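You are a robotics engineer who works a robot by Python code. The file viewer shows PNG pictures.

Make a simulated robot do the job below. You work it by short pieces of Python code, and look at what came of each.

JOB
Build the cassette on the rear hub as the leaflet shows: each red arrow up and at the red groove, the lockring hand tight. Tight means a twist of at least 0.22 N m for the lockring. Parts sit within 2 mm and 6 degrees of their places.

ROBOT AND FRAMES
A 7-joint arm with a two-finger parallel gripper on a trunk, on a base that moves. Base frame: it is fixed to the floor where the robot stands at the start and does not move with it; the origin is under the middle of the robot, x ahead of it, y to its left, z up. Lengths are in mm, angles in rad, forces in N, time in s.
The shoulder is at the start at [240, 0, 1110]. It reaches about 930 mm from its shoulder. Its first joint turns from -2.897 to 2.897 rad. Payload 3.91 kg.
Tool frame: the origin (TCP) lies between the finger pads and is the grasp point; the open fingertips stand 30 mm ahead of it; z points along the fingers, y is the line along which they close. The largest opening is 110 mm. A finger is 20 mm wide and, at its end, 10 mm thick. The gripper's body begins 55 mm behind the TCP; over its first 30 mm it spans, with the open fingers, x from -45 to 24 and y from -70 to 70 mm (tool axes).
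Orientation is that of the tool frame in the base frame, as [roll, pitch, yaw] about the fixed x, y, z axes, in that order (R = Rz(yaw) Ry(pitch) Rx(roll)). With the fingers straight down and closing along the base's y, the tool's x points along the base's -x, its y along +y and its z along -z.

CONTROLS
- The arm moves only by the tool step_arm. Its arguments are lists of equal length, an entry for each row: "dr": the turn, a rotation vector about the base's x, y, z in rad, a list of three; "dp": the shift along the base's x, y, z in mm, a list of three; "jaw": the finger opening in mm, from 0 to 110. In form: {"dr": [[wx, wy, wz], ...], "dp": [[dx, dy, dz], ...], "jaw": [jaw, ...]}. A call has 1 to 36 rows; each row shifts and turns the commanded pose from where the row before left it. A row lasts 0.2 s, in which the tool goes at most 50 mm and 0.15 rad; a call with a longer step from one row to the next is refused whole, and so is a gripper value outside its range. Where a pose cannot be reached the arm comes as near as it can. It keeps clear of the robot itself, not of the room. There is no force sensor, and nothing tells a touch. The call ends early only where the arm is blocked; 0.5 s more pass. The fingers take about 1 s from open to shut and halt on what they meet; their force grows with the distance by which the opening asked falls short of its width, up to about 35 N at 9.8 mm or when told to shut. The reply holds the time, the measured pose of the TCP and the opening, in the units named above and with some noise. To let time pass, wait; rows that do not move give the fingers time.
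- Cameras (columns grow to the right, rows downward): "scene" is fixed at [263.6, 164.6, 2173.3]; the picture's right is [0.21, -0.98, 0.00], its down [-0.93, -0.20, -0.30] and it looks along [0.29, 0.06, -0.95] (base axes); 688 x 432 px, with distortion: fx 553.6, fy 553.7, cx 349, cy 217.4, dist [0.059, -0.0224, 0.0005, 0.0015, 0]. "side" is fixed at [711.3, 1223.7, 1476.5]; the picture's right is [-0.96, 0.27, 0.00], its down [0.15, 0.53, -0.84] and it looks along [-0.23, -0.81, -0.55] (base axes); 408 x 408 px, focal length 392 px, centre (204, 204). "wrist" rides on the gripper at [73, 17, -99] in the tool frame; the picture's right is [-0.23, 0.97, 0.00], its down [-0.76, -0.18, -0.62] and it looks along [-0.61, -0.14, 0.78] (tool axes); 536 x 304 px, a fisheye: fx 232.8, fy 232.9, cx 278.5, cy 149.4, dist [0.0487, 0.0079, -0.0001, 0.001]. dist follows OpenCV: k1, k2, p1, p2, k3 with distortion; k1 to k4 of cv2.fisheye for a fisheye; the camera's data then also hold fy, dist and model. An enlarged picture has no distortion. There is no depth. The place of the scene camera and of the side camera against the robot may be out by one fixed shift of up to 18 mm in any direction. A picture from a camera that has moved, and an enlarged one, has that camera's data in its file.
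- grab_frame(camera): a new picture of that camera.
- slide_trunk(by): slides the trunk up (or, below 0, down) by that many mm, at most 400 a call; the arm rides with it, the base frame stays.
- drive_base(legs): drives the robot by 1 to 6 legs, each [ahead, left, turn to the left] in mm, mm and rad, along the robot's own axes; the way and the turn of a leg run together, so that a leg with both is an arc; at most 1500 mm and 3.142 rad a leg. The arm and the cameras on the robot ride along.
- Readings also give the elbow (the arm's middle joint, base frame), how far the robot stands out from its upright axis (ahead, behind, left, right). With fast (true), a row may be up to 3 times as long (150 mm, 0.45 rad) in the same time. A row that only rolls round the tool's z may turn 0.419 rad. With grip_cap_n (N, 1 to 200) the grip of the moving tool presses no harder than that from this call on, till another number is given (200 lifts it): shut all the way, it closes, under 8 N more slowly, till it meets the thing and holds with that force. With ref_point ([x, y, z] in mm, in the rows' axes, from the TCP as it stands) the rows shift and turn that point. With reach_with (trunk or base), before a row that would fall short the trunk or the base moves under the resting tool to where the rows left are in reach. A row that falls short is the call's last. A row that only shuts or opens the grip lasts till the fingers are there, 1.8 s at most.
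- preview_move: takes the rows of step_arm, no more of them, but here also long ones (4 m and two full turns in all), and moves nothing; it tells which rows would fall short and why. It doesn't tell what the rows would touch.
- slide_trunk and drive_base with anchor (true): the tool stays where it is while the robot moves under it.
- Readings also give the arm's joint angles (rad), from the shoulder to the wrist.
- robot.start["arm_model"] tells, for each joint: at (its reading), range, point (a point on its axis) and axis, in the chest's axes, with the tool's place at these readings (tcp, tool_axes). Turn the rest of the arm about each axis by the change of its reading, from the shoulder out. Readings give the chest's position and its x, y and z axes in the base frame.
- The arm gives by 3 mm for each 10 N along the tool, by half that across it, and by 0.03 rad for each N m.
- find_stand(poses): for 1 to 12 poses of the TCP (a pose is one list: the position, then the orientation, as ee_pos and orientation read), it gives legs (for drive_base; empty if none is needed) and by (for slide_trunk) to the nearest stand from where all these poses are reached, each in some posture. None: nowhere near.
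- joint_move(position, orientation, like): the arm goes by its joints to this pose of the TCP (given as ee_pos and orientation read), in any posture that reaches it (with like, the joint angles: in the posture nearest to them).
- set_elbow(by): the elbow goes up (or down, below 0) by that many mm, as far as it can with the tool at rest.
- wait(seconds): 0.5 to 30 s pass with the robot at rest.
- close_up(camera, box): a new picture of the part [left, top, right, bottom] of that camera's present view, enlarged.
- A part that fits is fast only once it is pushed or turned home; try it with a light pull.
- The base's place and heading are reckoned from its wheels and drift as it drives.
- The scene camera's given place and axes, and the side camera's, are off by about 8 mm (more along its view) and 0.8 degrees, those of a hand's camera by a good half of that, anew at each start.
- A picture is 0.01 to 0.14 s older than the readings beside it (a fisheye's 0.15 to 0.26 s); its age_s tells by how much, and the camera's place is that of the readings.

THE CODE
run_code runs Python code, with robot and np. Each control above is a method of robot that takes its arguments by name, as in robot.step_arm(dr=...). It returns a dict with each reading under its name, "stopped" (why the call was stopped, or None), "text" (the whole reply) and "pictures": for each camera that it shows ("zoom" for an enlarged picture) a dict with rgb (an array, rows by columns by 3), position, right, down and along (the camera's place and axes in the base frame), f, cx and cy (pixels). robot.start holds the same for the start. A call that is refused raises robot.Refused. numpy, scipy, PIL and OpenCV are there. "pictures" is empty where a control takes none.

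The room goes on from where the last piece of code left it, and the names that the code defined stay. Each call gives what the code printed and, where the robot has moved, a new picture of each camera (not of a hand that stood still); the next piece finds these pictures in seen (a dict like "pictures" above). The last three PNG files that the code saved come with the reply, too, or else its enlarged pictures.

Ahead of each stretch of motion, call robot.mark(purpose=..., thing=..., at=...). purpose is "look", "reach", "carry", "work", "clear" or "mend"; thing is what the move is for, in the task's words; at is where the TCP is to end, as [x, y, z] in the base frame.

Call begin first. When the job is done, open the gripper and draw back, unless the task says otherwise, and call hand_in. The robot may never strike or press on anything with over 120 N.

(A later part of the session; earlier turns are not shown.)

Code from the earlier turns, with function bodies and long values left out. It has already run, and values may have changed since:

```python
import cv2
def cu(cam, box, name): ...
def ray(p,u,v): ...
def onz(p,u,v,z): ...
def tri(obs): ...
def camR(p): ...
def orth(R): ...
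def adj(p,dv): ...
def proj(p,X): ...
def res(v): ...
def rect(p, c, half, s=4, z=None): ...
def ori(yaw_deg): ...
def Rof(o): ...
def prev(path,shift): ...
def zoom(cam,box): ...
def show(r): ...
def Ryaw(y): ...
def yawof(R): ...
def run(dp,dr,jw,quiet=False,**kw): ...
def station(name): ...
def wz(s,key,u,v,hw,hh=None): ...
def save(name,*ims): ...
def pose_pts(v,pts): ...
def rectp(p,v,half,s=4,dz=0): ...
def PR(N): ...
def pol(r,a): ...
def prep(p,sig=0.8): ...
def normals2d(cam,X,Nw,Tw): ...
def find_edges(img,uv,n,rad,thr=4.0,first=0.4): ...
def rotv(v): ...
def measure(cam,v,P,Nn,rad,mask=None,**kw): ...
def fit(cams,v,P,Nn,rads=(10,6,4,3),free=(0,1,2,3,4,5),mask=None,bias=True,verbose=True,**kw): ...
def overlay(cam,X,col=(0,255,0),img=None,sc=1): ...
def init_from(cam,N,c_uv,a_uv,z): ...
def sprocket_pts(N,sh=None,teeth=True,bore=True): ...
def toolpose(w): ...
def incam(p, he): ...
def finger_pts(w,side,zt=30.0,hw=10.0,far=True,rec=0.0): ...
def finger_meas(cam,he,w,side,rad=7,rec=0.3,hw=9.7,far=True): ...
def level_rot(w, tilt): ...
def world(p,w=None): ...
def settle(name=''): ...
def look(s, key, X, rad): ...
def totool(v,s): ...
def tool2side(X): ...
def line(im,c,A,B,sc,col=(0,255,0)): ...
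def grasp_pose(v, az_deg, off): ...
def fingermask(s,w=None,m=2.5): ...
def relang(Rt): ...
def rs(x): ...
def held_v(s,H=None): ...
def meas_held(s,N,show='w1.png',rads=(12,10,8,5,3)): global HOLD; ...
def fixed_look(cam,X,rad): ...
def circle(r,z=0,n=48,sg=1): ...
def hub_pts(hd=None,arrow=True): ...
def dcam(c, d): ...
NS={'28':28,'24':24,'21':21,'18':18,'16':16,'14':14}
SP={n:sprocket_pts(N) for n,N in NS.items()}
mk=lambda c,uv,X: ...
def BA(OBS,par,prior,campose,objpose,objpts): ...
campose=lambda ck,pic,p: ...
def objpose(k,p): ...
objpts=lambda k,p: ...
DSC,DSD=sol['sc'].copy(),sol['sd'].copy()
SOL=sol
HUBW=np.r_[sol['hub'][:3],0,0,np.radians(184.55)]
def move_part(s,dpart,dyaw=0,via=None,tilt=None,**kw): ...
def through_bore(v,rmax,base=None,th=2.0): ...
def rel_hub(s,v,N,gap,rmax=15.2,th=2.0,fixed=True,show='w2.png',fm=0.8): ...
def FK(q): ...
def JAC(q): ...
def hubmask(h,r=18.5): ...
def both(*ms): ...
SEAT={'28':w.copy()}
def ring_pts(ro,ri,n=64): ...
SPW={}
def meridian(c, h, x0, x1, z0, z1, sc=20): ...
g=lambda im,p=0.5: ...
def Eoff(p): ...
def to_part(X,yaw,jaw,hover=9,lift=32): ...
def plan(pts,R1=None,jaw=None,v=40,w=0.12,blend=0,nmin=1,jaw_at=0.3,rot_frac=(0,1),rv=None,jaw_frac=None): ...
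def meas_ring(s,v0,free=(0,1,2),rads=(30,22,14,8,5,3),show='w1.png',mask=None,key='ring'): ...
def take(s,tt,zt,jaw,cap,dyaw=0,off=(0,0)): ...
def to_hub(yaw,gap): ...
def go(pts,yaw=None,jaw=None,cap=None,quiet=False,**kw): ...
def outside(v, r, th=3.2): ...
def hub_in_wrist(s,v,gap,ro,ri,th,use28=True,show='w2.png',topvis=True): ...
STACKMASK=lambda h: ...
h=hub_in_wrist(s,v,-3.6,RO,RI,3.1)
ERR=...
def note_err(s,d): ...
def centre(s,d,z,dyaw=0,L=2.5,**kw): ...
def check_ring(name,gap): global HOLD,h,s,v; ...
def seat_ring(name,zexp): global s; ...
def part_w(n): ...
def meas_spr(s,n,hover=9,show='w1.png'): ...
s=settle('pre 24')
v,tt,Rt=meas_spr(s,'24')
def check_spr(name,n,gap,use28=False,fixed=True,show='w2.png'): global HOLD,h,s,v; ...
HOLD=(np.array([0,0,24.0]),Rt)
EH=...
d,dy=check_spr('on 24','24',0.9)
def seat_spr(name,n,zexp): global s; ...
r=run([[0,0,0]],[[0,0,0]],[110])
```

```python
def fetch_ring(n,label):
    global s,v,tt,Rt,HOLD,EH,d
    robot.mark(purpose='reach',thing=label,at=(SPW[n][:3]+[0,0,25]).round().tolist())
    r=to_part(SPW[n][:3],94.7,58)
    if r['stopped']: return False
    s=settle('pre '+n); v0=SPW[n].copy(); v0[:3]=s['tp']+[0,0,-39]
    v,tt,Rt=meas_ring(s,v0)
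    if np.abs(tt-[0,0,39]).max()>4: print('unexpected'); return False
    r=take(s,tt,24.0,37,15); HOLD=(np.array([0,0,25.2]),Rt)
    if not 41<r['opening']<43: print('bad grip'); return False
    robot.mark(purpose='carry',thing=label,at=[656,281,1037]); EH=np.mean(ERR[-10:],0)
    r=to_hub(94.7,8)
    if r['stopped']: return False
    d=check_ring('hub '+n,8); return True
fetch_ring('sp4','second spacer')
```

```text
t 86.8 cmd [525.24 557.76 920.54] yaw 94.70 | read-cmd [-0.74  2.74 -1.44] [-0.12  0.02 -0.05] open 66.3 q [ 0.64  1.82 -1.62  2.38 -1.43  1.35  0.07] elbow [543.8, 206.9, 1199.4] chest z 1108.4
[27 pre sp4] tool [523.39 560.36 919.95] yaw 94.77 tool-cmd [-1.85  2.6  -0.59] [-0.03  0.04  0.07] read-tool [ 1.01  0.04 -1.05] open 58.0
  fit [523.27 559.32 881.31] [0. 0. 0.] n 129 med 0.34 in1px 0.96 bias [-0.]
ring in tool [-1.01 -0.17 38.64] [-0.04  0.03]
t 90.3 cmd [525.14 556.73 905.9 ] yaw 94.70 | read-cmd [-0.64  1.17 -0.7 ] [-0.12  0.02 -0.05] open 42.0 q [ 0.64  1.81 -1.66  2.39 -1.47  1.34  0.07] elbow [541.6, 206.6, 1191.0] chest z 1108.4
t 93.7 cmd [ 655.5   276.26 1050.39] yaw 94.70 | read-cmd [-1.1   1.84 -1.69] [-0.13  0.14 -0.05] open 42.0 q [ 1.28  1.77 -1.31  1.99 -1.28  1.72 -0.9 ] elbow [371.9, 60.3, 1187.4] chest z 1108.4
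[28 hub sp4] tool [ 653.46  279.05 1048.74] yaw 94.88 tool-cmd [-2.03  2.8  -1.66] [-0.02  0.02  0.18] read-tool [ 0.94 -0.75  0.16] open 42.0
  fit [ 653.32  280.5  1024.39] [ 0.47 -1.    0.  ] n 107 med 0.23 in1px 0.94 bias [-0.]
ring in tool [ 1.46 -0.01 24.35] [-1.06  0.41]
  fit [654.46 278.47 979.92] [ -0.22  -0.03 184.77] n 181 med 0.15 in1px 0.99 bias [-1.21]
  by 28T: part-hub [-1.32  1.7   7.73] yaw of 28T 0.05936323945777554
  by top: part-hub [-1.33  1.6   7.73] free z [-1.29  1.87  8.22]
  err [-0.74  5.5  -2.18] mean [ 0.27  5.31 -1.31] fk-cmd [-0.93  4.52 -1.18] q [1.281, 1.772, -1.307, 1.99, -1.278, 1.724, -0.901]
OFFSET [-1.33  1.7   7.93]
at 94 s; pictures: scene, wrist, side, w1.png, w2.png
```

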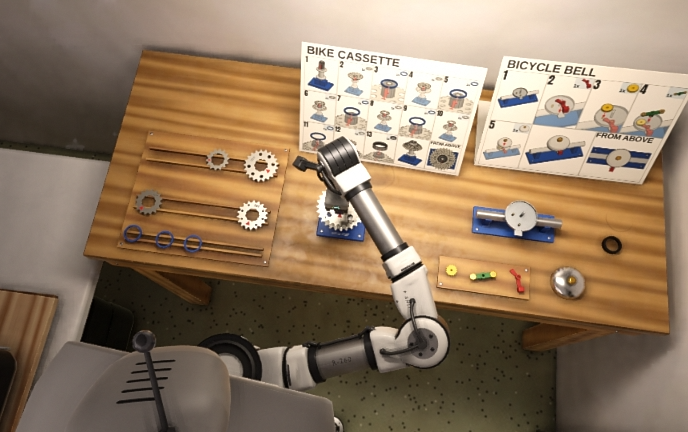

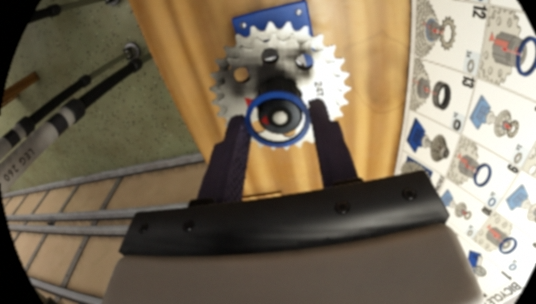

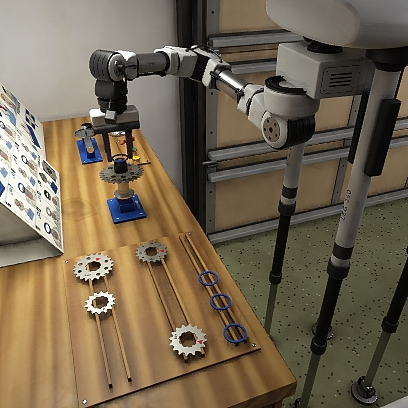

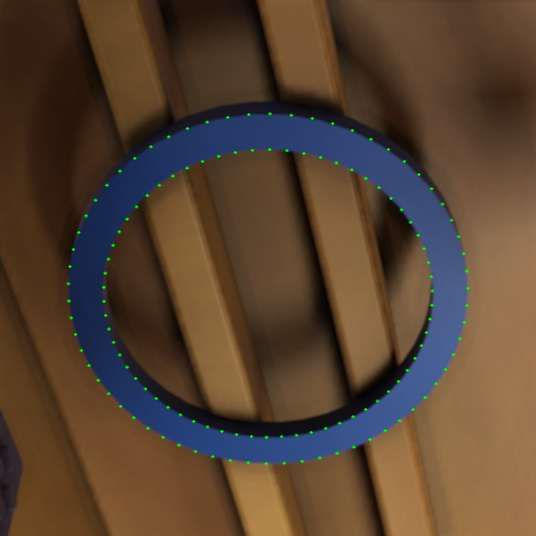

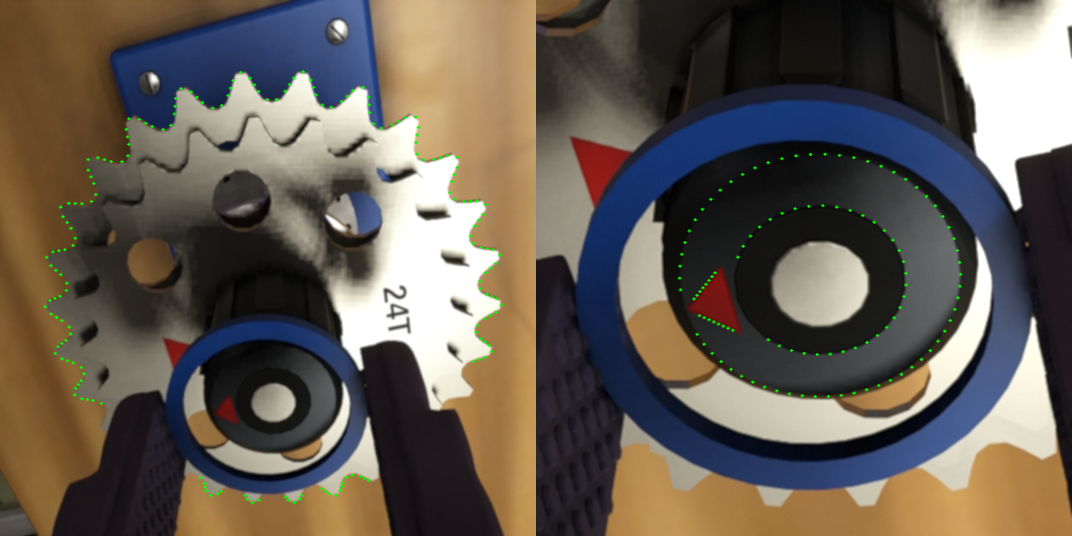

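```python
MEAN=np.array([0.6,5.15,-1.4])
def centre(s,d,z,dyaw=0,L=2.5,**kw):
    e=ERR[-1]; step=np.array([0,0,z])-d
    rho=np.exp(-np.linalg.norm(step)/L); step=step+(1-rho)*(e-MEAN)
    print('  step',step); return move_part(s,step,dyaw,quiet=True,**kw)
def place_ring(n,key,zexp,jaw_next,tol=0.8,tries=2):
    global d
    centre(s,d,-4.3,via=[0,0,9],v=5,blend=2); d=check_ring('thread '+n,-4.3)
    for i in range(tries):
        if np.hypot(*d[:2])<=tol or np.hypot(*d[:2])>3.5: break
        centre(s,d,-4.3,v=3); d=check_ring('thread '+n,-4.3)
    if np.hypot(*d[:2])>tol: print('not centred'); return False
    run([[0,0,0]],[[0,0,0]],[jaw_next]); SEAT[key]=seat_ring('rel '+n,zexp); return True
place_ring('sp4','s2',-28.5,102)
```

```text
step [ -0.01  -1.36 -13.  ]
[29 thread sp4] tool [ 653.58  276.31 1035.79] yaw 94.74 tool-cmd [-1.91  1.41 -1.6 ] [-0.12  0.15  0.04] read-tool [ 0.02  0.99 -0.39] open 42.0
  fit [ 653.46  277.76 1011.59] [ 0.36 -0.92  0.  ] n 81 med 0.21 in1px 0.94 bias [-0.]
ring in tool [ 1.5   0.07 24.19] [-1.1   0.39]
  fit [654.31 276.77 979.81] [ -0.28   0.03 184.63] n 193 med 0.16 in1px 0.95 bias [-1.06]
  by 28T: part-hub [-1.03  0.67 -4.96] yaw of 28T -0.08174737645877965
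  by top: part-hub [-1.09  0.55 -4.96] free z [-1.07  0.67 -4.76]
  err [-0.52  5.8  -2.02] mean [ 0.13  5.47 -1.38] fk-cmd [-0.81  3.99 -1.54] q [1.286, 1.754, -1.33, 2.002, -1.302, 1.709, -0.901]
OFFSET [-1.09  0.65 -4.76]
  step [ 0.62 -0.38  0.2 ]
[30 thread sp4] tool [ 654.1   276.88 1036.02] yaw 94.80 tool-cmd [-2.01  2.36 -1.57] [-0.07  0.12  0.1 ] read-tool [ 0.4  -1.48  0.38] open 42.0
  fit [ 653.9   278.2  1011.45] [ 0.36 -0.93  0.  ] n 80 med 0.19 in1px 0.92 bias [-0.]
ring in tool [ 1.36 -0.03 24.56] [-1.09  0.34]
  fit [654.5  278.78 980.07] [ -0.26   0.   184.7 ] n 195 med 0.18 in1px 0.95 bias [-1.17]
  by 28T: part-hub [-0.78 -0.9  -5.36] yaw of 28T -0.015429048703697172
  by top: part-hub [-0.83 -0.99 -5.36] free z [-0.8  -0.8  -5.05]
  err [-0.8   4.77 -2.25] mean [-0.01  5.44 -1.49] fk-cmd [-1.21  3.08 -1.56] q [1.288, 1.754, -1.33, 2.0, -1.302, 1.709, -0.904]
OFFSET [-0.83 -0.89 -5.16]
  step [0.2  0.72 0.48]
[31 thread sp4] tool [ 654.33  276.06 1037.27] yaw 94.83 tool-cmd [-1.98  0.82 -0.8 ] [0.03 0.06 0.13] read-tool [ 1.37  0.44 -0.57] open 42.0
  fit [ 654.24  277.51 1012.98] [ 0.44 -1.01  0.  ] n 81 med 0.17 in1px 0.95 bias [-0.]
ring in tool [ 1.44  0.05 24.29] [-1.1   0.31]
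  fit [654.05 276.83 980.29] [ -0.14  -0.03 184.71] n 194 med 0.16 in1px 0.96 bias [-1.14]
  by 28T: part-hub [ 0.01  0.36 -4.04] yaw of 28T -0.008270465488837133
  by top: part-hub [ 0.01  0.34 -4.04] free z [ 0.05  0.6  -3.62]
  err [-0.27  5.25 -1.69] mean [-0.01  5.41 -1.54] fk-cmd [-0.57  3.77 -1.32] q [1.283, 1.756, -1.33, 1.997, -1.3, 1.71, -0.902]
OFFSET [ 0.01  0.44 -3.84]
t 99.0 cmd [ 656.31  275.24 1038.07] yaw 94.70 | read-cmd [-0.61  1.26 -1.47] [-0.12  0.02 -0.05] open 101.7 q [ 1.28  1.76 -1.33  2.   -1.3   1.71 -0.9 ] elbow [373.8, 59.0, 1185.1] chest z 1108.4
[32 rel sp4] tool [ 654.33  276.06 1037.27] yaw 94.83 tool-cmd [-1.98  0.83 -0.8 ] [0.03 0.06 0.13] read-tool [ 1.37  0.44 -0.67] open 101.7
  fit [654.35 277.05 987.71] [0. 0. 0.] n 58 med 0.24 in1px 0.91 bias [-0.]
wrist seat [  0.12  -0.12 -29.32]
  fit [656.12 281.37 987.3 ] [0. 0. 0.] n 62 med 0.08 in1px 1.0 bias [-0.02]
side seat [  0.18  -0.12 -28.64]
at 100 s; pictures: scene, wrist, side, w2.png, w3.png
```

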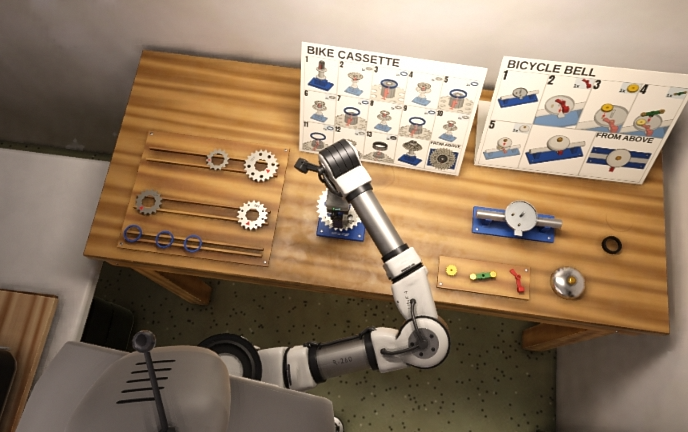

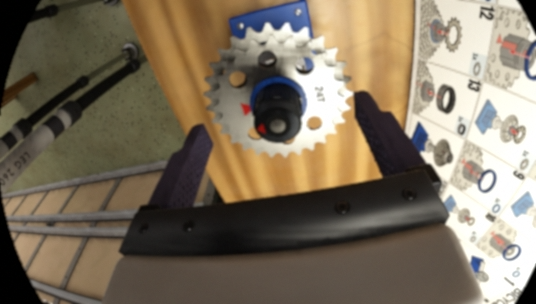

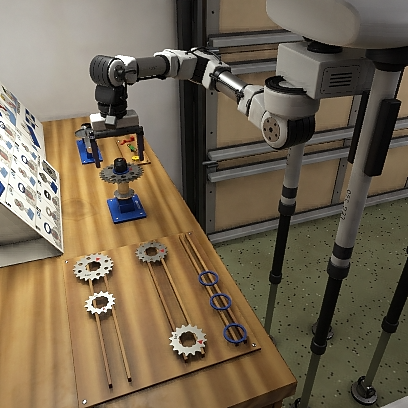

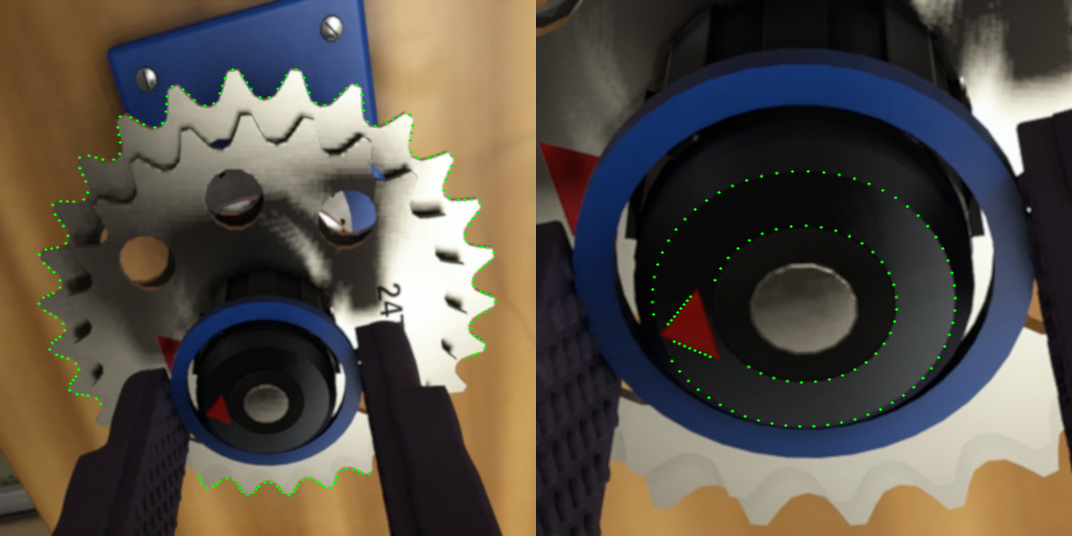

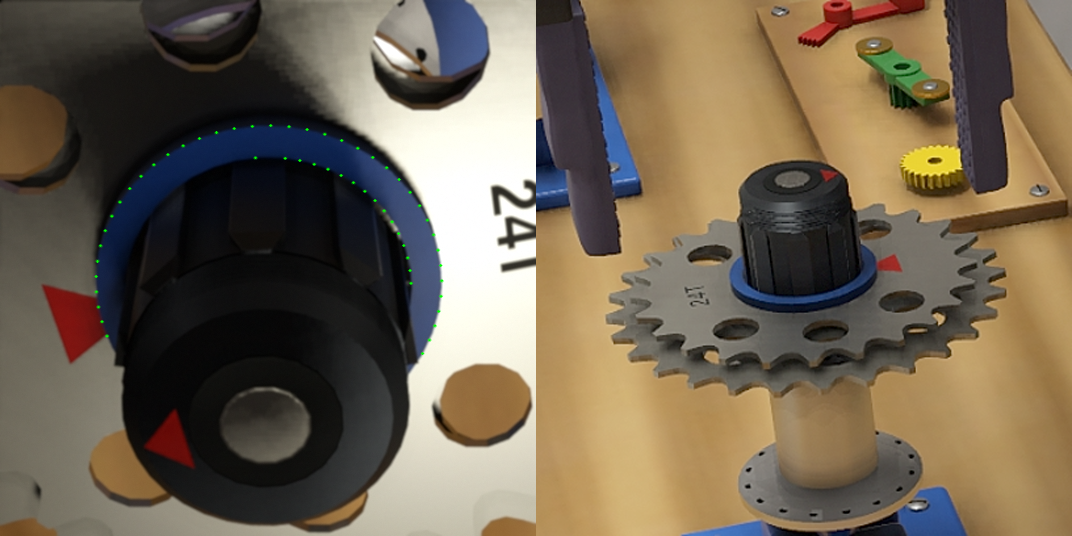

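```python
VISIT=len(ERR)
def centre(s,d,z,dyaw=0,L=2.5,**kw):
    e=ERR[-1]; step=np.array([0,0,z])-d; m=0.65*np.mean(ERR[VISIT:],0)+0.35*np.mean(ERR,0)
    rho=np.exp(-np.linalg.norm(step)/L); step=step+(1-rho)*(e-m)
    print('  step',step); return move_part(s,step,dyaw,quiet=True,**kw)
def fetch_spr(n,psi,jaw):
    global s,v,tt,Rt,HOLD,EH,d,dy,VISIT
    label=n+'T sprocket'; wd=2*(PR(NS[n])+1.8)
    robot.mark(purpose='reach',thing=label,at=(part_w(n)[:3]+[0,0,25]).round().tolist())
    r=to_part(part_w(n)[:3],psi,jaw)
    if r['stopped']: return False
    s=settle('pre '+n); v,tt,Rt=meas_spr(s,n)
    if np.abs(tt-[0,0,39]).max()>4 or abs((np.degrees(v[5]-SOL[n][2])+180)%360-180)>2: print('unexpected'); return False
    r=take(s,tt,23.5,round(wd-7),20); HOLD=(np.array([0,0,24.2]),Rt)
    if not wd-2.5<r['opening']<wd+0.5: print('bad grip'); return False
    robot.mark(purpose='carry',thing=label,at=[656,281,1041]); EH=np.mean(ERR[-10:],0); VISIT=len(ERR)
    r=to_hub(184.6-relang(Rt)[2],7)
    if r['stopped']: return False
    d,dy=check_spr('hub '+n,n,7); return True
fetch_spr('21',122.1,102)
```

```text
t 102.4 cmd [755.1  513.3  919.53] yaw 122.10 | read-cmd [-2.5   0.1  -0.53] [ 0.05 -0.08 -0.4 ] open 101.7 q [ 0.61  1.65 -1.6   1.71 -1.5   1.53 -1.03] elbow [555.0, 209.2, 1138.7] chest z 1108.4
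[33 pre 21] tool [751.95 514.88 919.11] yaw 121.79 tool-cmd [-3.15  1.59 -0.42] [ 0.05 -0.16 -0.31] read-tool [ 0.65 -1.58  0.19] open 101.7
  fit [754.78 515.64 879.44] [  0.01   0.05 242.09] n 257 med 0.23 in1px 0.96 bias [-0.38]
in tool [-0.82  2.69 39.68] [  0.2    0.08 120.29]
t 105.6 cmd [757.87 514.03 903.36] yaw 122.10 | read-cmd [-0.17  2.47 -2.36] [ 0.05 -0.08 -0.29] open 87.9 q [ 0.59  1.63 -1.63  1.69 -1.52  1.51 -1.04] elbow [559.0, 213.5, 1128.2] chest z 1108.4
t 108.9 cmd [ 655.95  276.09 1048.67] yaw 64.31 | read-cmd [-0.75  0.71 -0.27] [ 0.14  0.16 -0.02] open 87.9 q [ 1.29  1.81 -1.33  1.99 -1.25  1.68 -0.39] elbow [366.9, 60.4, 1202.1] chest z 1108.6
[34 hub 21] tool [ 653.38  276.32 1048.08] yaw 64.40 tool-cmd [-2.57  0.23 -0.59] [0.26 0.18 0.1 ] read-tool [1.52 0.68 0.12] open 87.9
  fit [ 653.06  275.83 1025.5 ] [  0.29   0.17 184.71] n 209 med 0.31 in1px 0.93 bias [-0.77]
held in tool [-0.64  0.03 22.58] [  0.01   0.04 120.3 ]
  fit [ 654.47  277.26 1016.97] [  0.     0.   184.55] n 68 med 0.28 in1px 0.91 bias [-0.]
  fit [ 654.54  280.07 1024.57] [  0.29   0.17 184.64] n 127 med 0.13 in1px 0.96 bias [-0.31]
wrist alone [-1.41 -1.43  8.54] | wrist at side height [-1.36 -1.37  8.66] | side [-1.4  -1.37  8.66] | yaw 0.15721093421592514 0.09136307704648061 tilt [0.29 0.17]
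  err [-1.07  4.52 -1.49] mean [-0.13  5.31 -1.59] fk-cmd [-1.23  2.98 -1.17] q [1.295, 1.808, -1.335, 1.988, -1.253, 1.682, -0.386]
OFFSET [-1.38 -1.37  8.66] yaw 0.12428700563120287
at 109 s; pictures: scene, wrist, side, w1.png, w2.png
```

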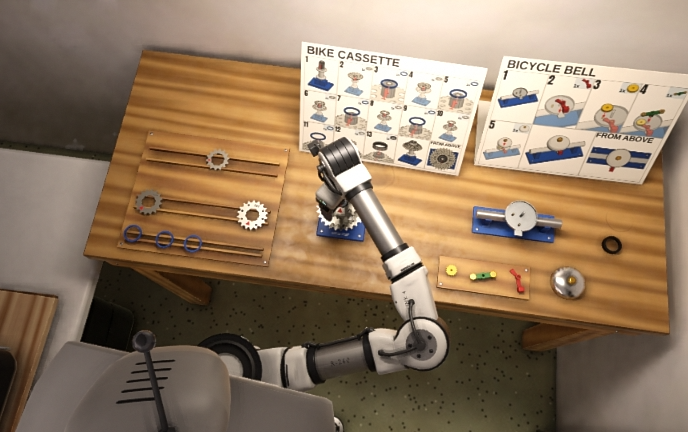

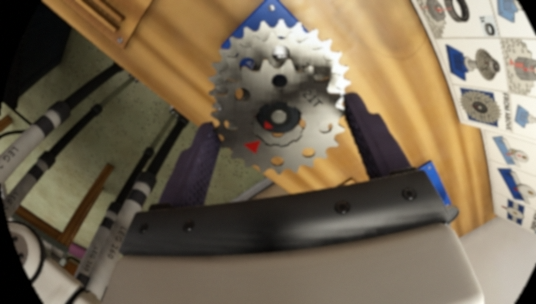

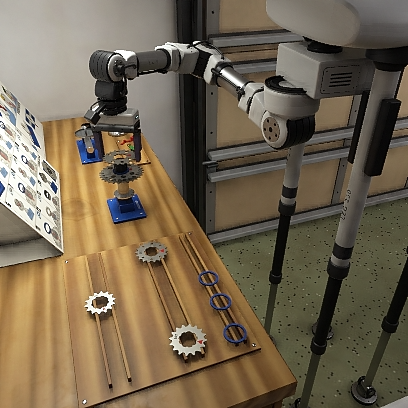

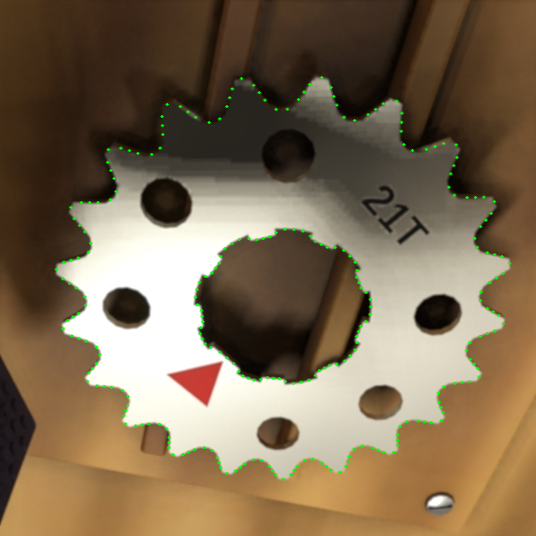

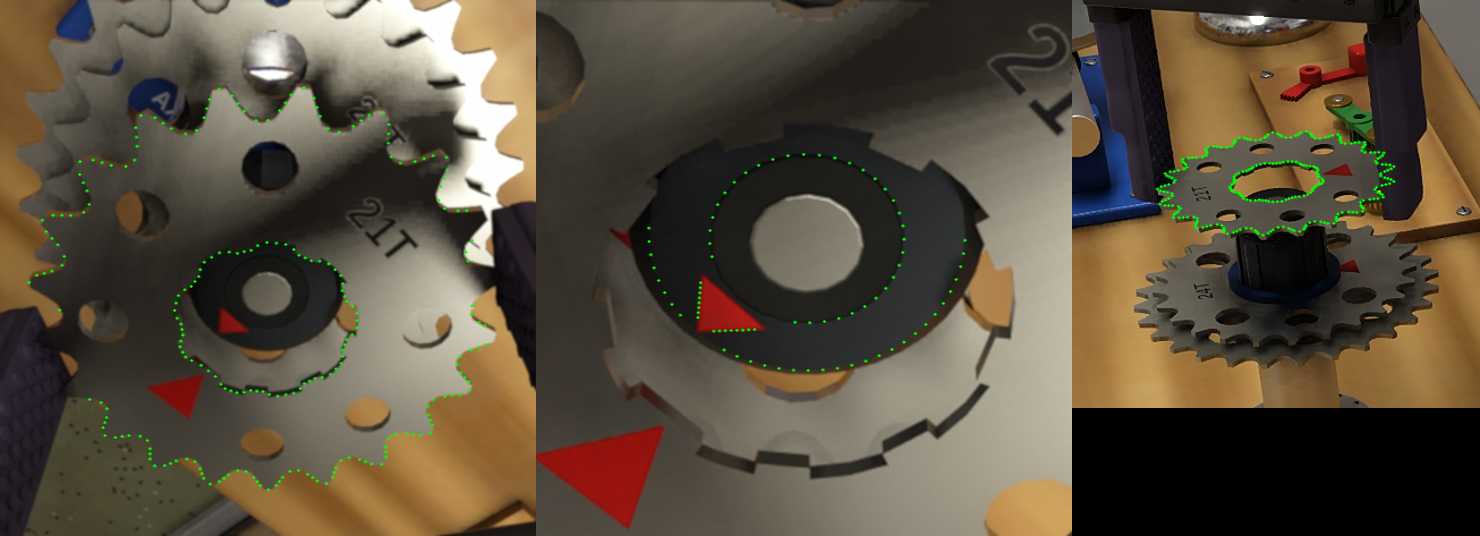

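```python
def place_spr(n,zexp,jaw_next,tol=0.8,tries=2,z=1.0):
    global d,dy
    centre(s,d,z,dyaw=-dy,via=[0,0,4],v=4,blend=2); d,dy=check_spr('on '+n,n,z)
    for i in range(tries):
        if (np.hypot(*d[:2])<=tol and abs(dy)<0.8) or np.hypot(*d[:2])>3: break
        centre(s,d,z,dyaw=-dy if abs(dy)>0.4 else 0,v=3); d,dy=check_spr('on '+n,n,z)
    if np.hypot(*d[:2])>tol or abs(dy)>0.8: print('not centred'); return False
    run([[0,0,0]],[[0,0,0]],[jaw_next]); SEAT[n]=seat_spr('rel '+n,n,zexp); return True
place_spr('21',-26.5,98)
```

```text
step [ 1.01  1.15 -7.65]
[35 on 21] tool [ 652.54  278.43 1040.56] yaw 64.36 tool-cmd [-4.42  1.19 -0.46] [0.18 0.17 0.18] read-tool [ 2.96  0.77 -0.06] open 87.9
  fit [ 652.16  277.82 1017.86] [  0.22   0.18 184.66] n 216 med 0.28 in1px 0.94 bias [-0.63]
held in tool [-0.75  0.01 22.7 ] [  0.02   0.04 120.3 ]
  fit [ 653.07  277.8  1016.21] [  0.     0.   184.55] n 99 med 0.38 in1px 0.83 bias [-0.]
  fit [ 655.24  281.52 1017.99] [  0.22   0.18 184.59] n 123 med 0.12 in1px 0.98 bias [-0.35]
wrist alone [-0.91  0.02  1.65] | wrist at side height [-0.74  0.24  2.14] | side [-0.68  0.24  2.16] | yaw 0.11312442632851116 0.04098933458132592 tilt [0.22 0.18]
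  err [-1.36  5.11 -0.23] mean [-0.21  5.16 -1.55] fk-cmd [-1.94  3.2  -0.08] q [1.292, 1.801, -1.347, 1.995, -1.264, 1.674, -0.38]
OFFSET [-0.71  0.24  2.16] yaw 0.07705688045491854
t 111.7 cmd [ 656.96  277.24 1041.02] yaw 64.18 | read-cmd [-1.46  1.96 -0.52] [0.14 0.16 0.1 ] open 97.9 q [ 1.29  1.8  -1.35  2.   -1.26  1.67 -0.38] elbow [368.0, 58.6, 1198.2] chest z 1108.6
[36 rel 21] tool [ 652.54  278.43 1040.56] yaw 64.36 tool-cmd [-4.42  1.19 -0.46] [0.18 0.17 0.17] read-tool [ 2.96  0.77 -0.06] open 97.9
  fit [653.18 278.19 989.93] [ -0.09   0.15 184.12] n 156 med 0.27 in1px 0.93 bias [-1.25]
wrist seat [  0.28   0.61 -25.79] yaw -0.4314560340990119 tilt [-0.09  0.15]
  fit [656.   282.11 989.64] [ -0.09   0.15 183.94] n 158 med 0.15 in1px 0.97 bias [-0.36]
side seat [  0.06   0.61 -26.3 ] -0.6117439927116577
at 112 s; pictures: scene, wrist, side, w2.png, w3.png
```

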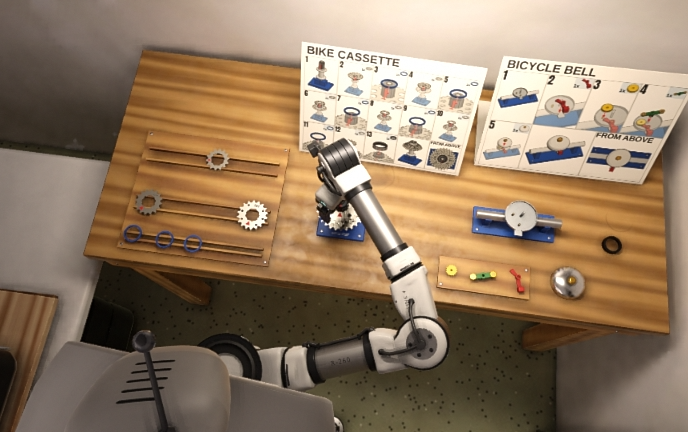

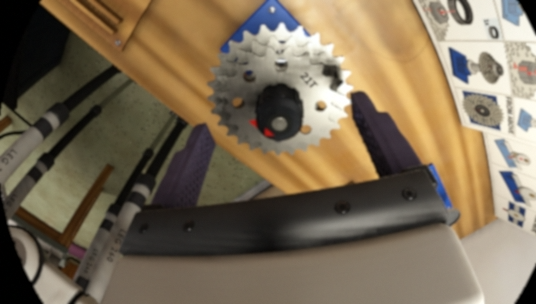

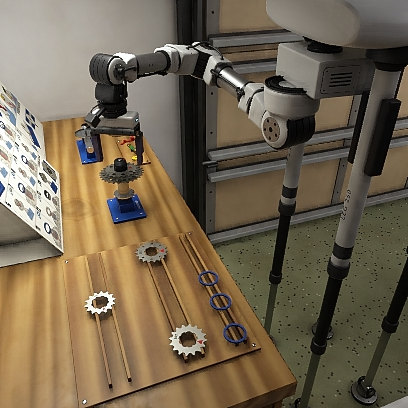

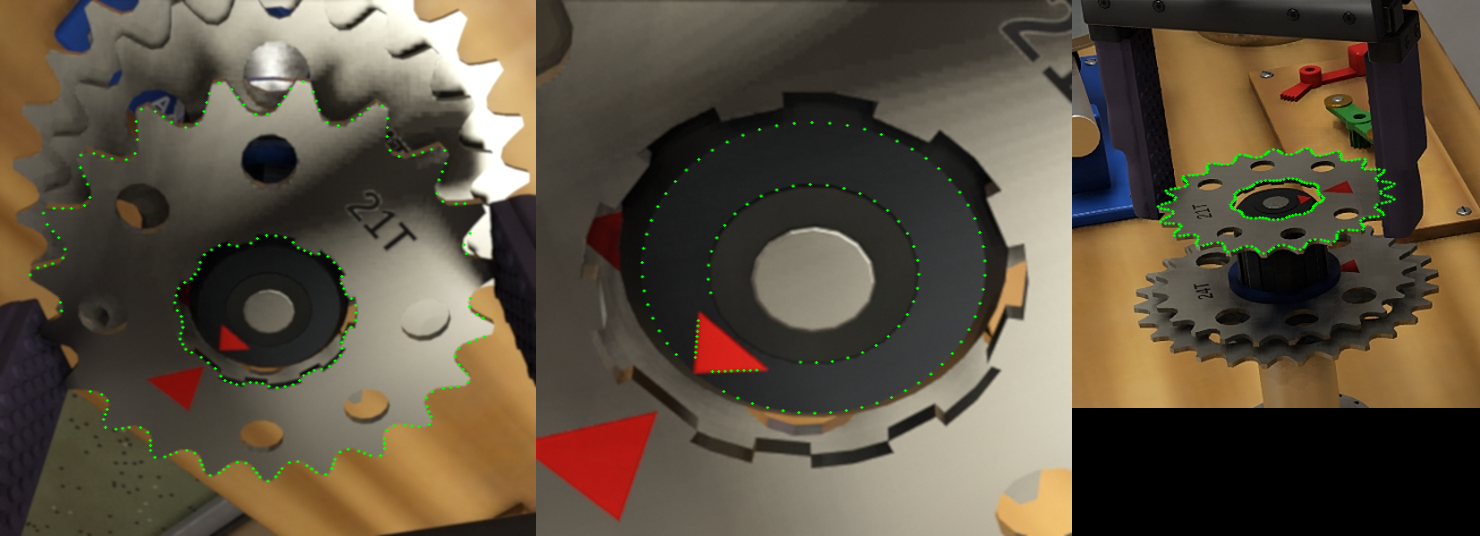

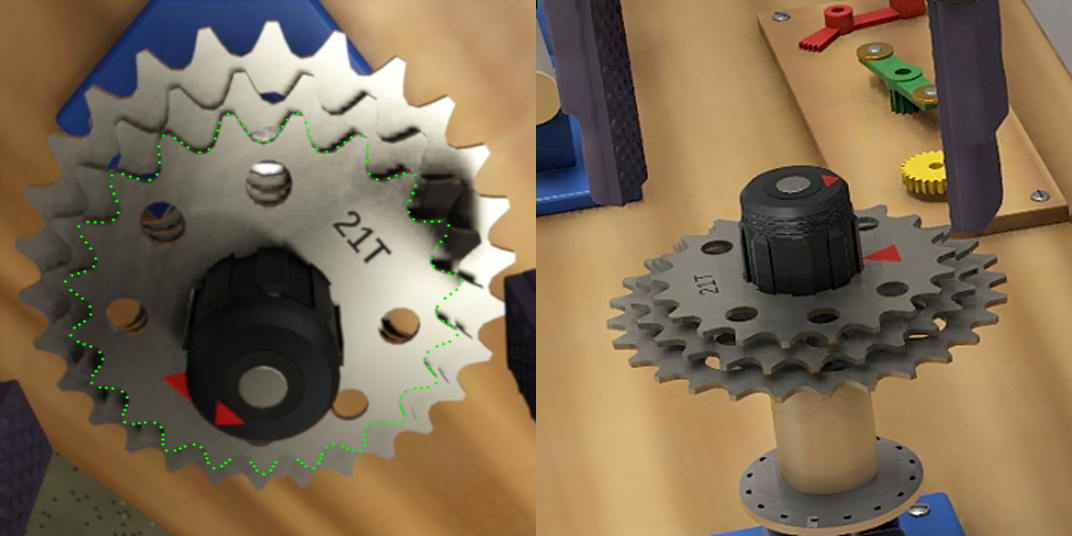

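```python
VISIT=len(ERR)
fetch_ring('sp3','third spacer')
```

```text
t 115.5 cmd [519.57 622.15 920.41] yaw 94.70 | read-cmd [-0.37  1.15 -1.61] [ 0.11  0.1  -0.28] open 58.1 q [ 0.43  1.81 -1.64  2.28 -1.43  1.36  0.17] elbow [574.4, 272.6, 1193.7] chest z 1109.4
[37 pre sp3] tool [518.95 623.57 920.01] yaw 94.42 tool-cmd [-0.62  1.42 -0.4 ] [ 0.17  0.15 -0.28] read-tool [ 0.35 -0.47 -0.71] open 58.1
  fit [517.58 623.04 881.49] [0. 0. 0.] n 127 med 0.4 in1px 0.94 bias [-0.]
ring in tool [-0.55 -1.31 38.53] [-0.13 -0.18]
t 118.8 cmd [518.27 621.55 905.89] yaw 94.70 | read-cmd [-1.27  1.75  0.11] [ 0.11  0.04 -0.28] open 41.9 q [ 0.42  1.8  -1.68  2.29 -1.46  1.34  0.19] elbow [574.2, 275.4, 1186.7] chest z 1109.4
t 122.4 cmd [ 656.14  276.34 1050.68] yaw 94.70 | read-cmd [-0.34  2.16  1.02] [-0.06  0.03 -0.45] open 41.9 q [ 1.28  1.78 -1.32  1.99 -1.27  1.71 -0.9 ] elbow [370.9, 58.5, 1195.2] chest z 1111.4
[38 hub sp3] tool [ 655.08  279.11 1051.64] yaw 94.58 tool-cmd [-1.06  2.77  0.96] [ 0.03 -0.09 -0.12] read-tool [ 0.62 -0.41  0.16] open 41.9
  fit [ 655.11  279.17 1026.94] [ 0.17 -0.77  0.  ] n 107 med 0.24 in1px 0.93 bias [-0.]
ring in tool [ 0.05 -0.01 24.7 ] [-0.69  0.08]
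  fit [654.65 278.06 980.76] [ -0.21  -0.09 184.81] n 171 med 0.16 in1px 0.99 bias [-1.22]
  by 28T: part-hub [0.27 0.79 9.44] yaw of 28T 0.0940093167321734
  by top: part-hub [0.38 0.65 9.44] free z [ 0.43  1.12 10.26]
  err [ 0.14  5.85 -0.41] mean [-0.34  5.21 -1.46] fk-cmd [-0.82  4.4   0.2 ] q [1.281, 1.782, -1.318, 1.986, -1.272, 1.71, -0.899]
OFFSET [0.38 0.75 9.64]
at 123 s; pictures: scene, wrist, side, w1.png, w2.png
```

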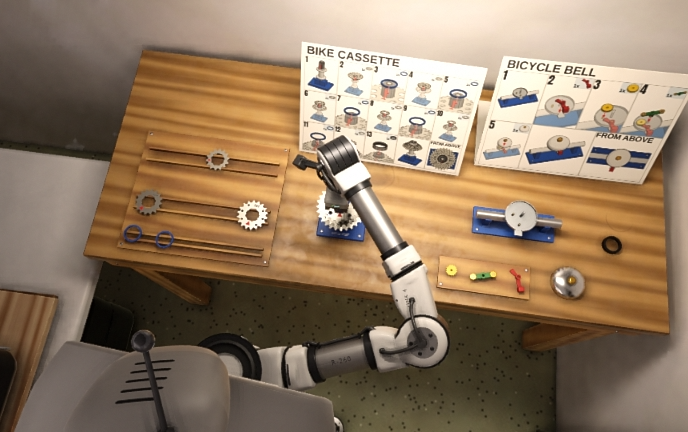

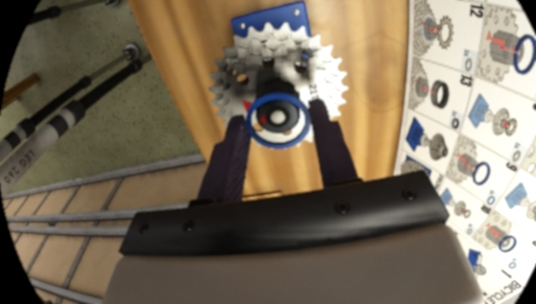

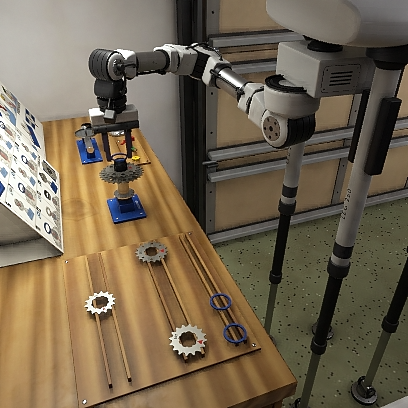

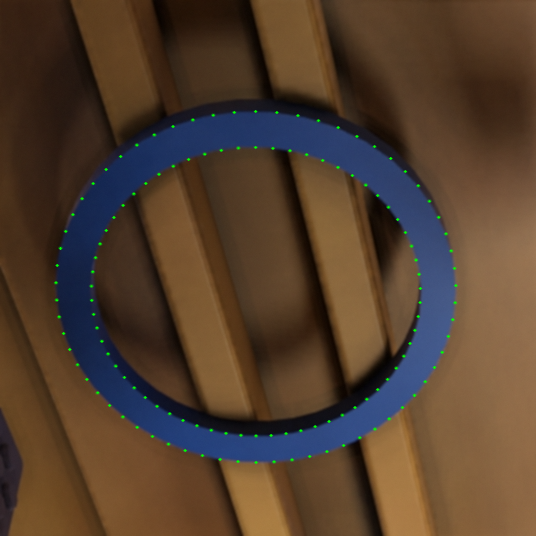

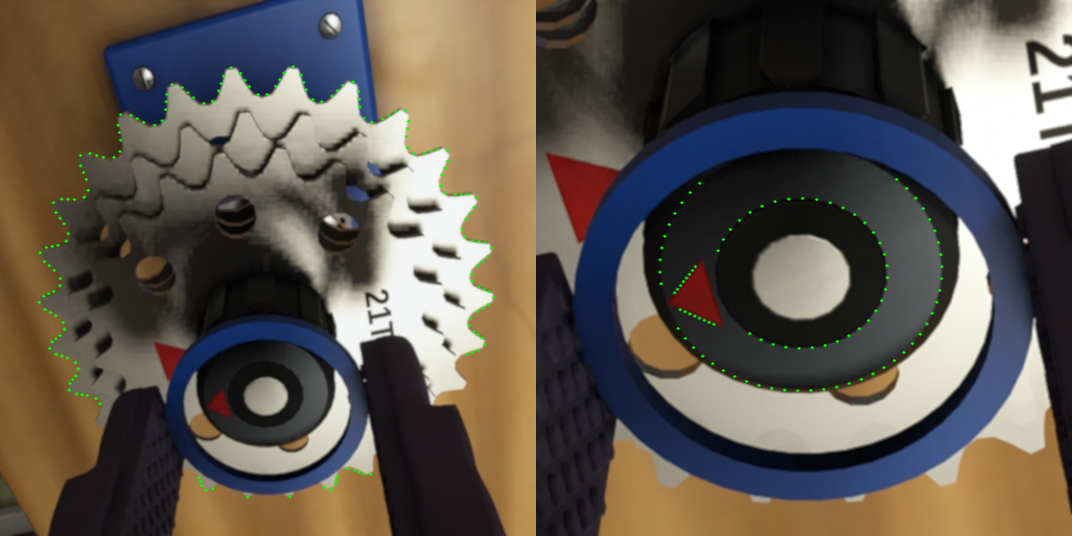

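```python
place_ring('sp3','s3',-23.4,90,tol=0.9)
```

```text
step [ -0.31  -0.53 -13.59]
[39 thread sp3] tool [ 652.82  278.62 1036.62] yaw 94.56 tool-cmd [-3.01  2.82 -0.47] [-0.02 -0.02 -0.14] read-tool [ 1.48 -1.02  1.18] open 41.9
  fit [ 652.88  278.64 1011.98] [ 0.01 -0.82  0.  ] n 82 med 0.17 in1px 0.93 bias [-0.]
ring in tool [ 0.02  0.05 24.64] [-0.8  -0.03]
  fit [654.17 277.93 979.85] [ -0.22  -0.05 184.78] n 194 med 0.16 in1px 0.96 bias [-1.1]
  by 28T: part-hub [-1.47  0.39 -4.61] yaw of 28T 0.06123295903243182
  by top: part-hub [-1.48  0.28 -4.61] free z [-1.43  0.6  -4.08]
  err [-1.43  6.06 -0.92] mean [-0.59  5.29 -1.39] fk-cmd [-2.11  3.79  0.12] q [1.29, 1.765, -1.34, 2.007, -1.297, 1.691, -0.894]
OFFSET [-1.48  0.38 -4.41]
  step [ 1.03 -0.22  0.11]
[40 thread sp3] tool [ 655.55  279.04 1035.71] yaw 94.51 tool-cmd [-1.31  3.45 -1.48] [-0.02 -0.07 -0.19] read-tool [ 0.35 -0.44  0.09] open 41.9
  fit [ 655.64  279.09 1011.14] [ 0.06 -0.84  0.  ] n 82 med 0.18 in1px 0.94 bias [-0.]
ring in tool [ 0.06  0.07 24.57] [-0.78  0.02]
  fit [655.03 277.88 978.95] [ -0.18  -0.11 184.73] n 193 med 0.17 in1px 0.96 bias [-1.1]
  by 28T: part-hub [ 0.42  0.89 -4.56] yaw of 28T 0.014022932937448324
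  by top: part-hub [ 0.5   0.79 -4.56] free z [ 0.54  1.12 -3.99]
  err [-0.51  6.75 -1.04] mean [-0.65  5.44 -1.37] fk-cmd [-1.64  4.74 -0.24] q [1.285, 1.765, -1.342, 2.002, -1.297, 1.691, -0.894]
OFFSET [ 0.5   0.89 -4.36]
  step [-0.53 -0.61  0.04]
[41 thread sp3] tool [ 655.98  278.95 1038.24] yaw 94.46 tool-cmd [-0.36  3.98  1.01] [ 0.04 -0.01 -0.24] read-tool [-0.38 -1.35 -0.24] open 41.9
  fit [ 656.01  279.02 1013.59] [ 0.22 -0.78  0.  ] n 81 med 0.19 in1px 0.95 bias [-0.]
ring in tool [ 0.04  0.04 24.65] [-0.78  0.11]
  fit [655.32 278.13 981.27] [ -0.14  -0.04 184.67] n 194 med 0.16 in1px 0.96 bias [-1.11]
  by 28T: part-hub [ 0.51  0.57 -4.42] yaw of 28T -0.04549619108449298
  by top: part-hub [ 0.49  0.56 -4.42] free z [ 0.51  0.76 -4.08]
  err [ 0.06  7.11 -0.87] mean [-0.65  5.67 -1.31] fk-cmd [-0.93  4.54  0.13] q [1.285, 1.766, -1.342, 2.0, -1.297, 1.693, -0.897]
OFFSET [ 0.49  0.66 -4.22]
t 127.7 cmd [ 656.33  274.98 1037.23] yaw 94.70 | read-cmd [-0.63  3.12  0.37] [-0.06  0.03 -0.45] open 90.3 q [ 1.28  1.77 -1.34  2.   -1.3   1.69 -0.9 ] elbow [372.1, 58.6, 1190.2] chest z 1111.4
[42 rel sp3] tool [ 656.01  279.43 1037.96] yaw 94.50 tool-cmd [-0.33  4.45  0.72] [ 0.03  0.   -0.2 ] read-tool [-0.41 -1.33 -0.36] open 90.3
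  fit [655.59 278.2  993.49] [0. 0. 0.] n 46 med 0.2 in1px 0.91 bias [-0.]
wrist seat [  0.06  -0.27 -24.52]
  fit [656.12 281.23 992.72] [0. 0. 0.] n 56 med 0.09 in1px 0.96 bias [-0.08]
side seat [  0.18  -0.27 -23.21]
at 128 s; pictures: scene, wrist, side, w2.png, w3.png
```

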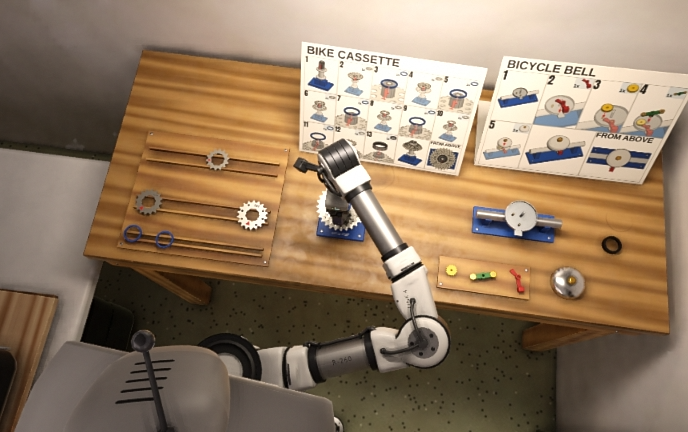

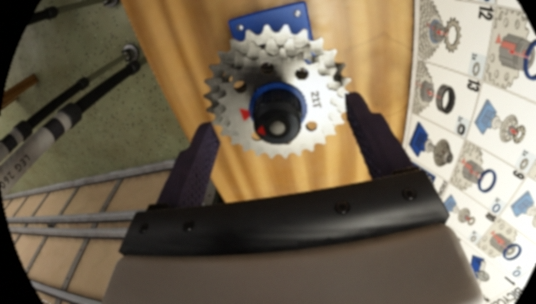

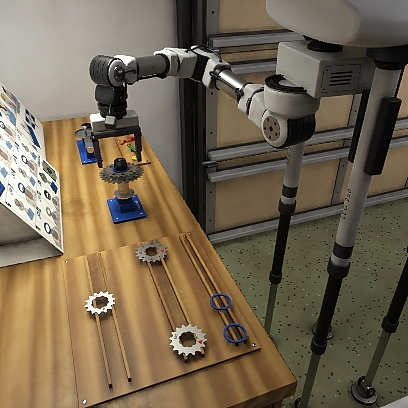

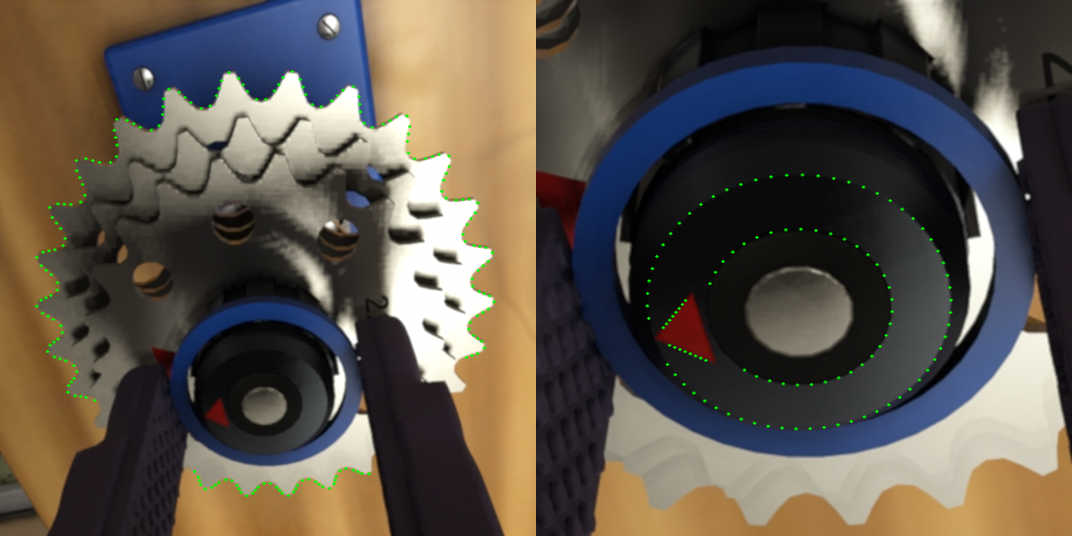

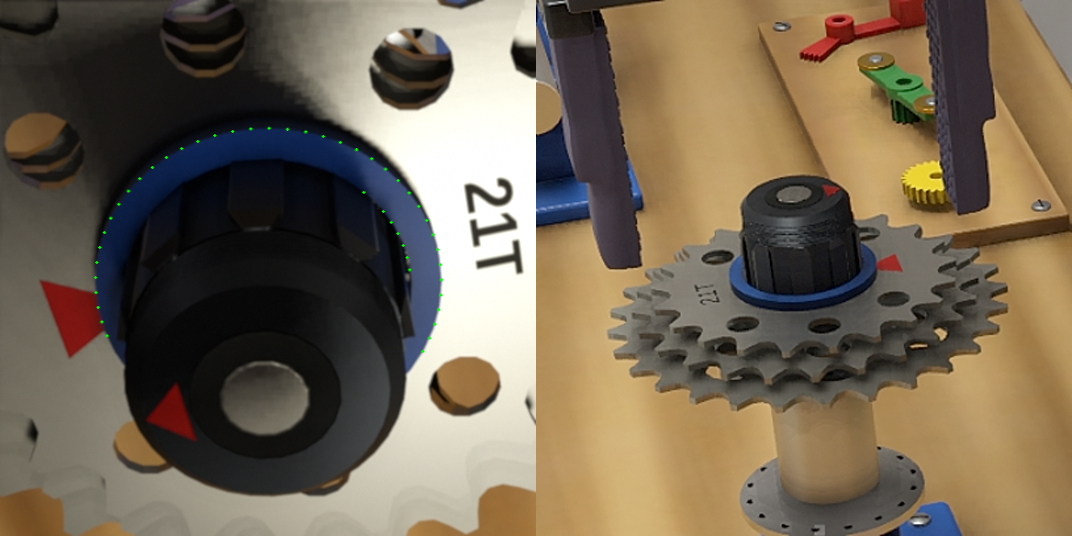

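```python
fetch_spr('18',89.6,90)
```

```text
t 131.1 cmd [621.41 499.1  919.74] yaw 89.60 | read-cmd [-0.41  2.4  -2.24] [-0.23 -0.15 -0.22] open 90.3 q [ 0.79  1.77 -1.64  2.18 -1.45  1.4  -0.19] elbow [512.3, 163.1, 1181.7] chest z 1109.4
[43 pre 18] tool [621.32 503.38 919.19] yaw 89.50 tool-cmd [-0.09  4.29 -0.56] [-0.27 -0.21 -0.1 ] read-tool [-0.22 -2.08 -1.39] open 90.3
  fit [620.6  501.84 881.19] [ -0.11  -0.1  169.67] n 235 med 0.26 in1px 0.98 bias [-0.57]
in tool [-1.37 -0.85 38.  ] [ 0.11  0.17 80.17]
t 134.0 cmd [620.6  497.66 905.24] yaw 89.60 | read-cmd [-0.1   3.34 -0.64] [-0.23 -0.26 -0.22] open 75.3 q [ 0.79  1.76 -1.67  2.18 -1.48  1.38 -0.19] elbow [515.0, 160.8, 1177.8] chest z 1109.4
t 137.0 cmd [ 656.59  275.83 1048.44] yaw 104.43 | read-cmd [-0.29  0.97 -0.54] [-0.08  0.07 -0.26] open 75.3 q [ 1.28  1.78 -1.32  1.99 -1.28  1.71 -1.07] elbow [373.4, 60.9, 1193.4] chest z 1109.4
[44 hub 18] tool [ 654.55  278.75 1048.44] yaw 104.25 tool-cmd [-2.04  2.93 -0.01] [-0.03 -0.02 -0.17] read-tool [ 1.75 -1.65 -0.54] open 75.3
  fit [ 654.65  278.62 1023.02] [ -0.09   0.3  184.5 ] n 202 med 0.3 in1px 0.94 bias [-0.66]
held in tool [-0.14  0.06 25.41] [ 0.33  0.02 80.25]
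  fit [ 654.16  278.41 1016.47] [  0.     0.   184.55] n 81 med 0.23 in1px 0.91 bias [-0.]
  fit [ 656.45  281.71 1022.19] [ -0.09   0.3  184.51] n 113 med 0.14 in1px 0.95 bias [-0.27]
wrist alone [0.49 0.21 6.55] | wrist at side height [ 0.5  -0.01  6.18] | side [ 0.5  -0.01  6.15] | yaw -0.05017654481241607 -0.04065625536048856 tilt [-0.09  0.3 ]
  err [-0.26  5.79 -0.95] mean [-0.6   5.7  -1.19] fk-cmd [-0.74  3.93 -1.01] q [1.281, 1.778, -1.319, 1.988, -1.278, 1.712, -1.07]
OFFSET [ 0.5  -0.01  6.15] yaw -0.04541640008645231
at 138 s; pictures: scene, wrist, side, w1.png, w2.png
```

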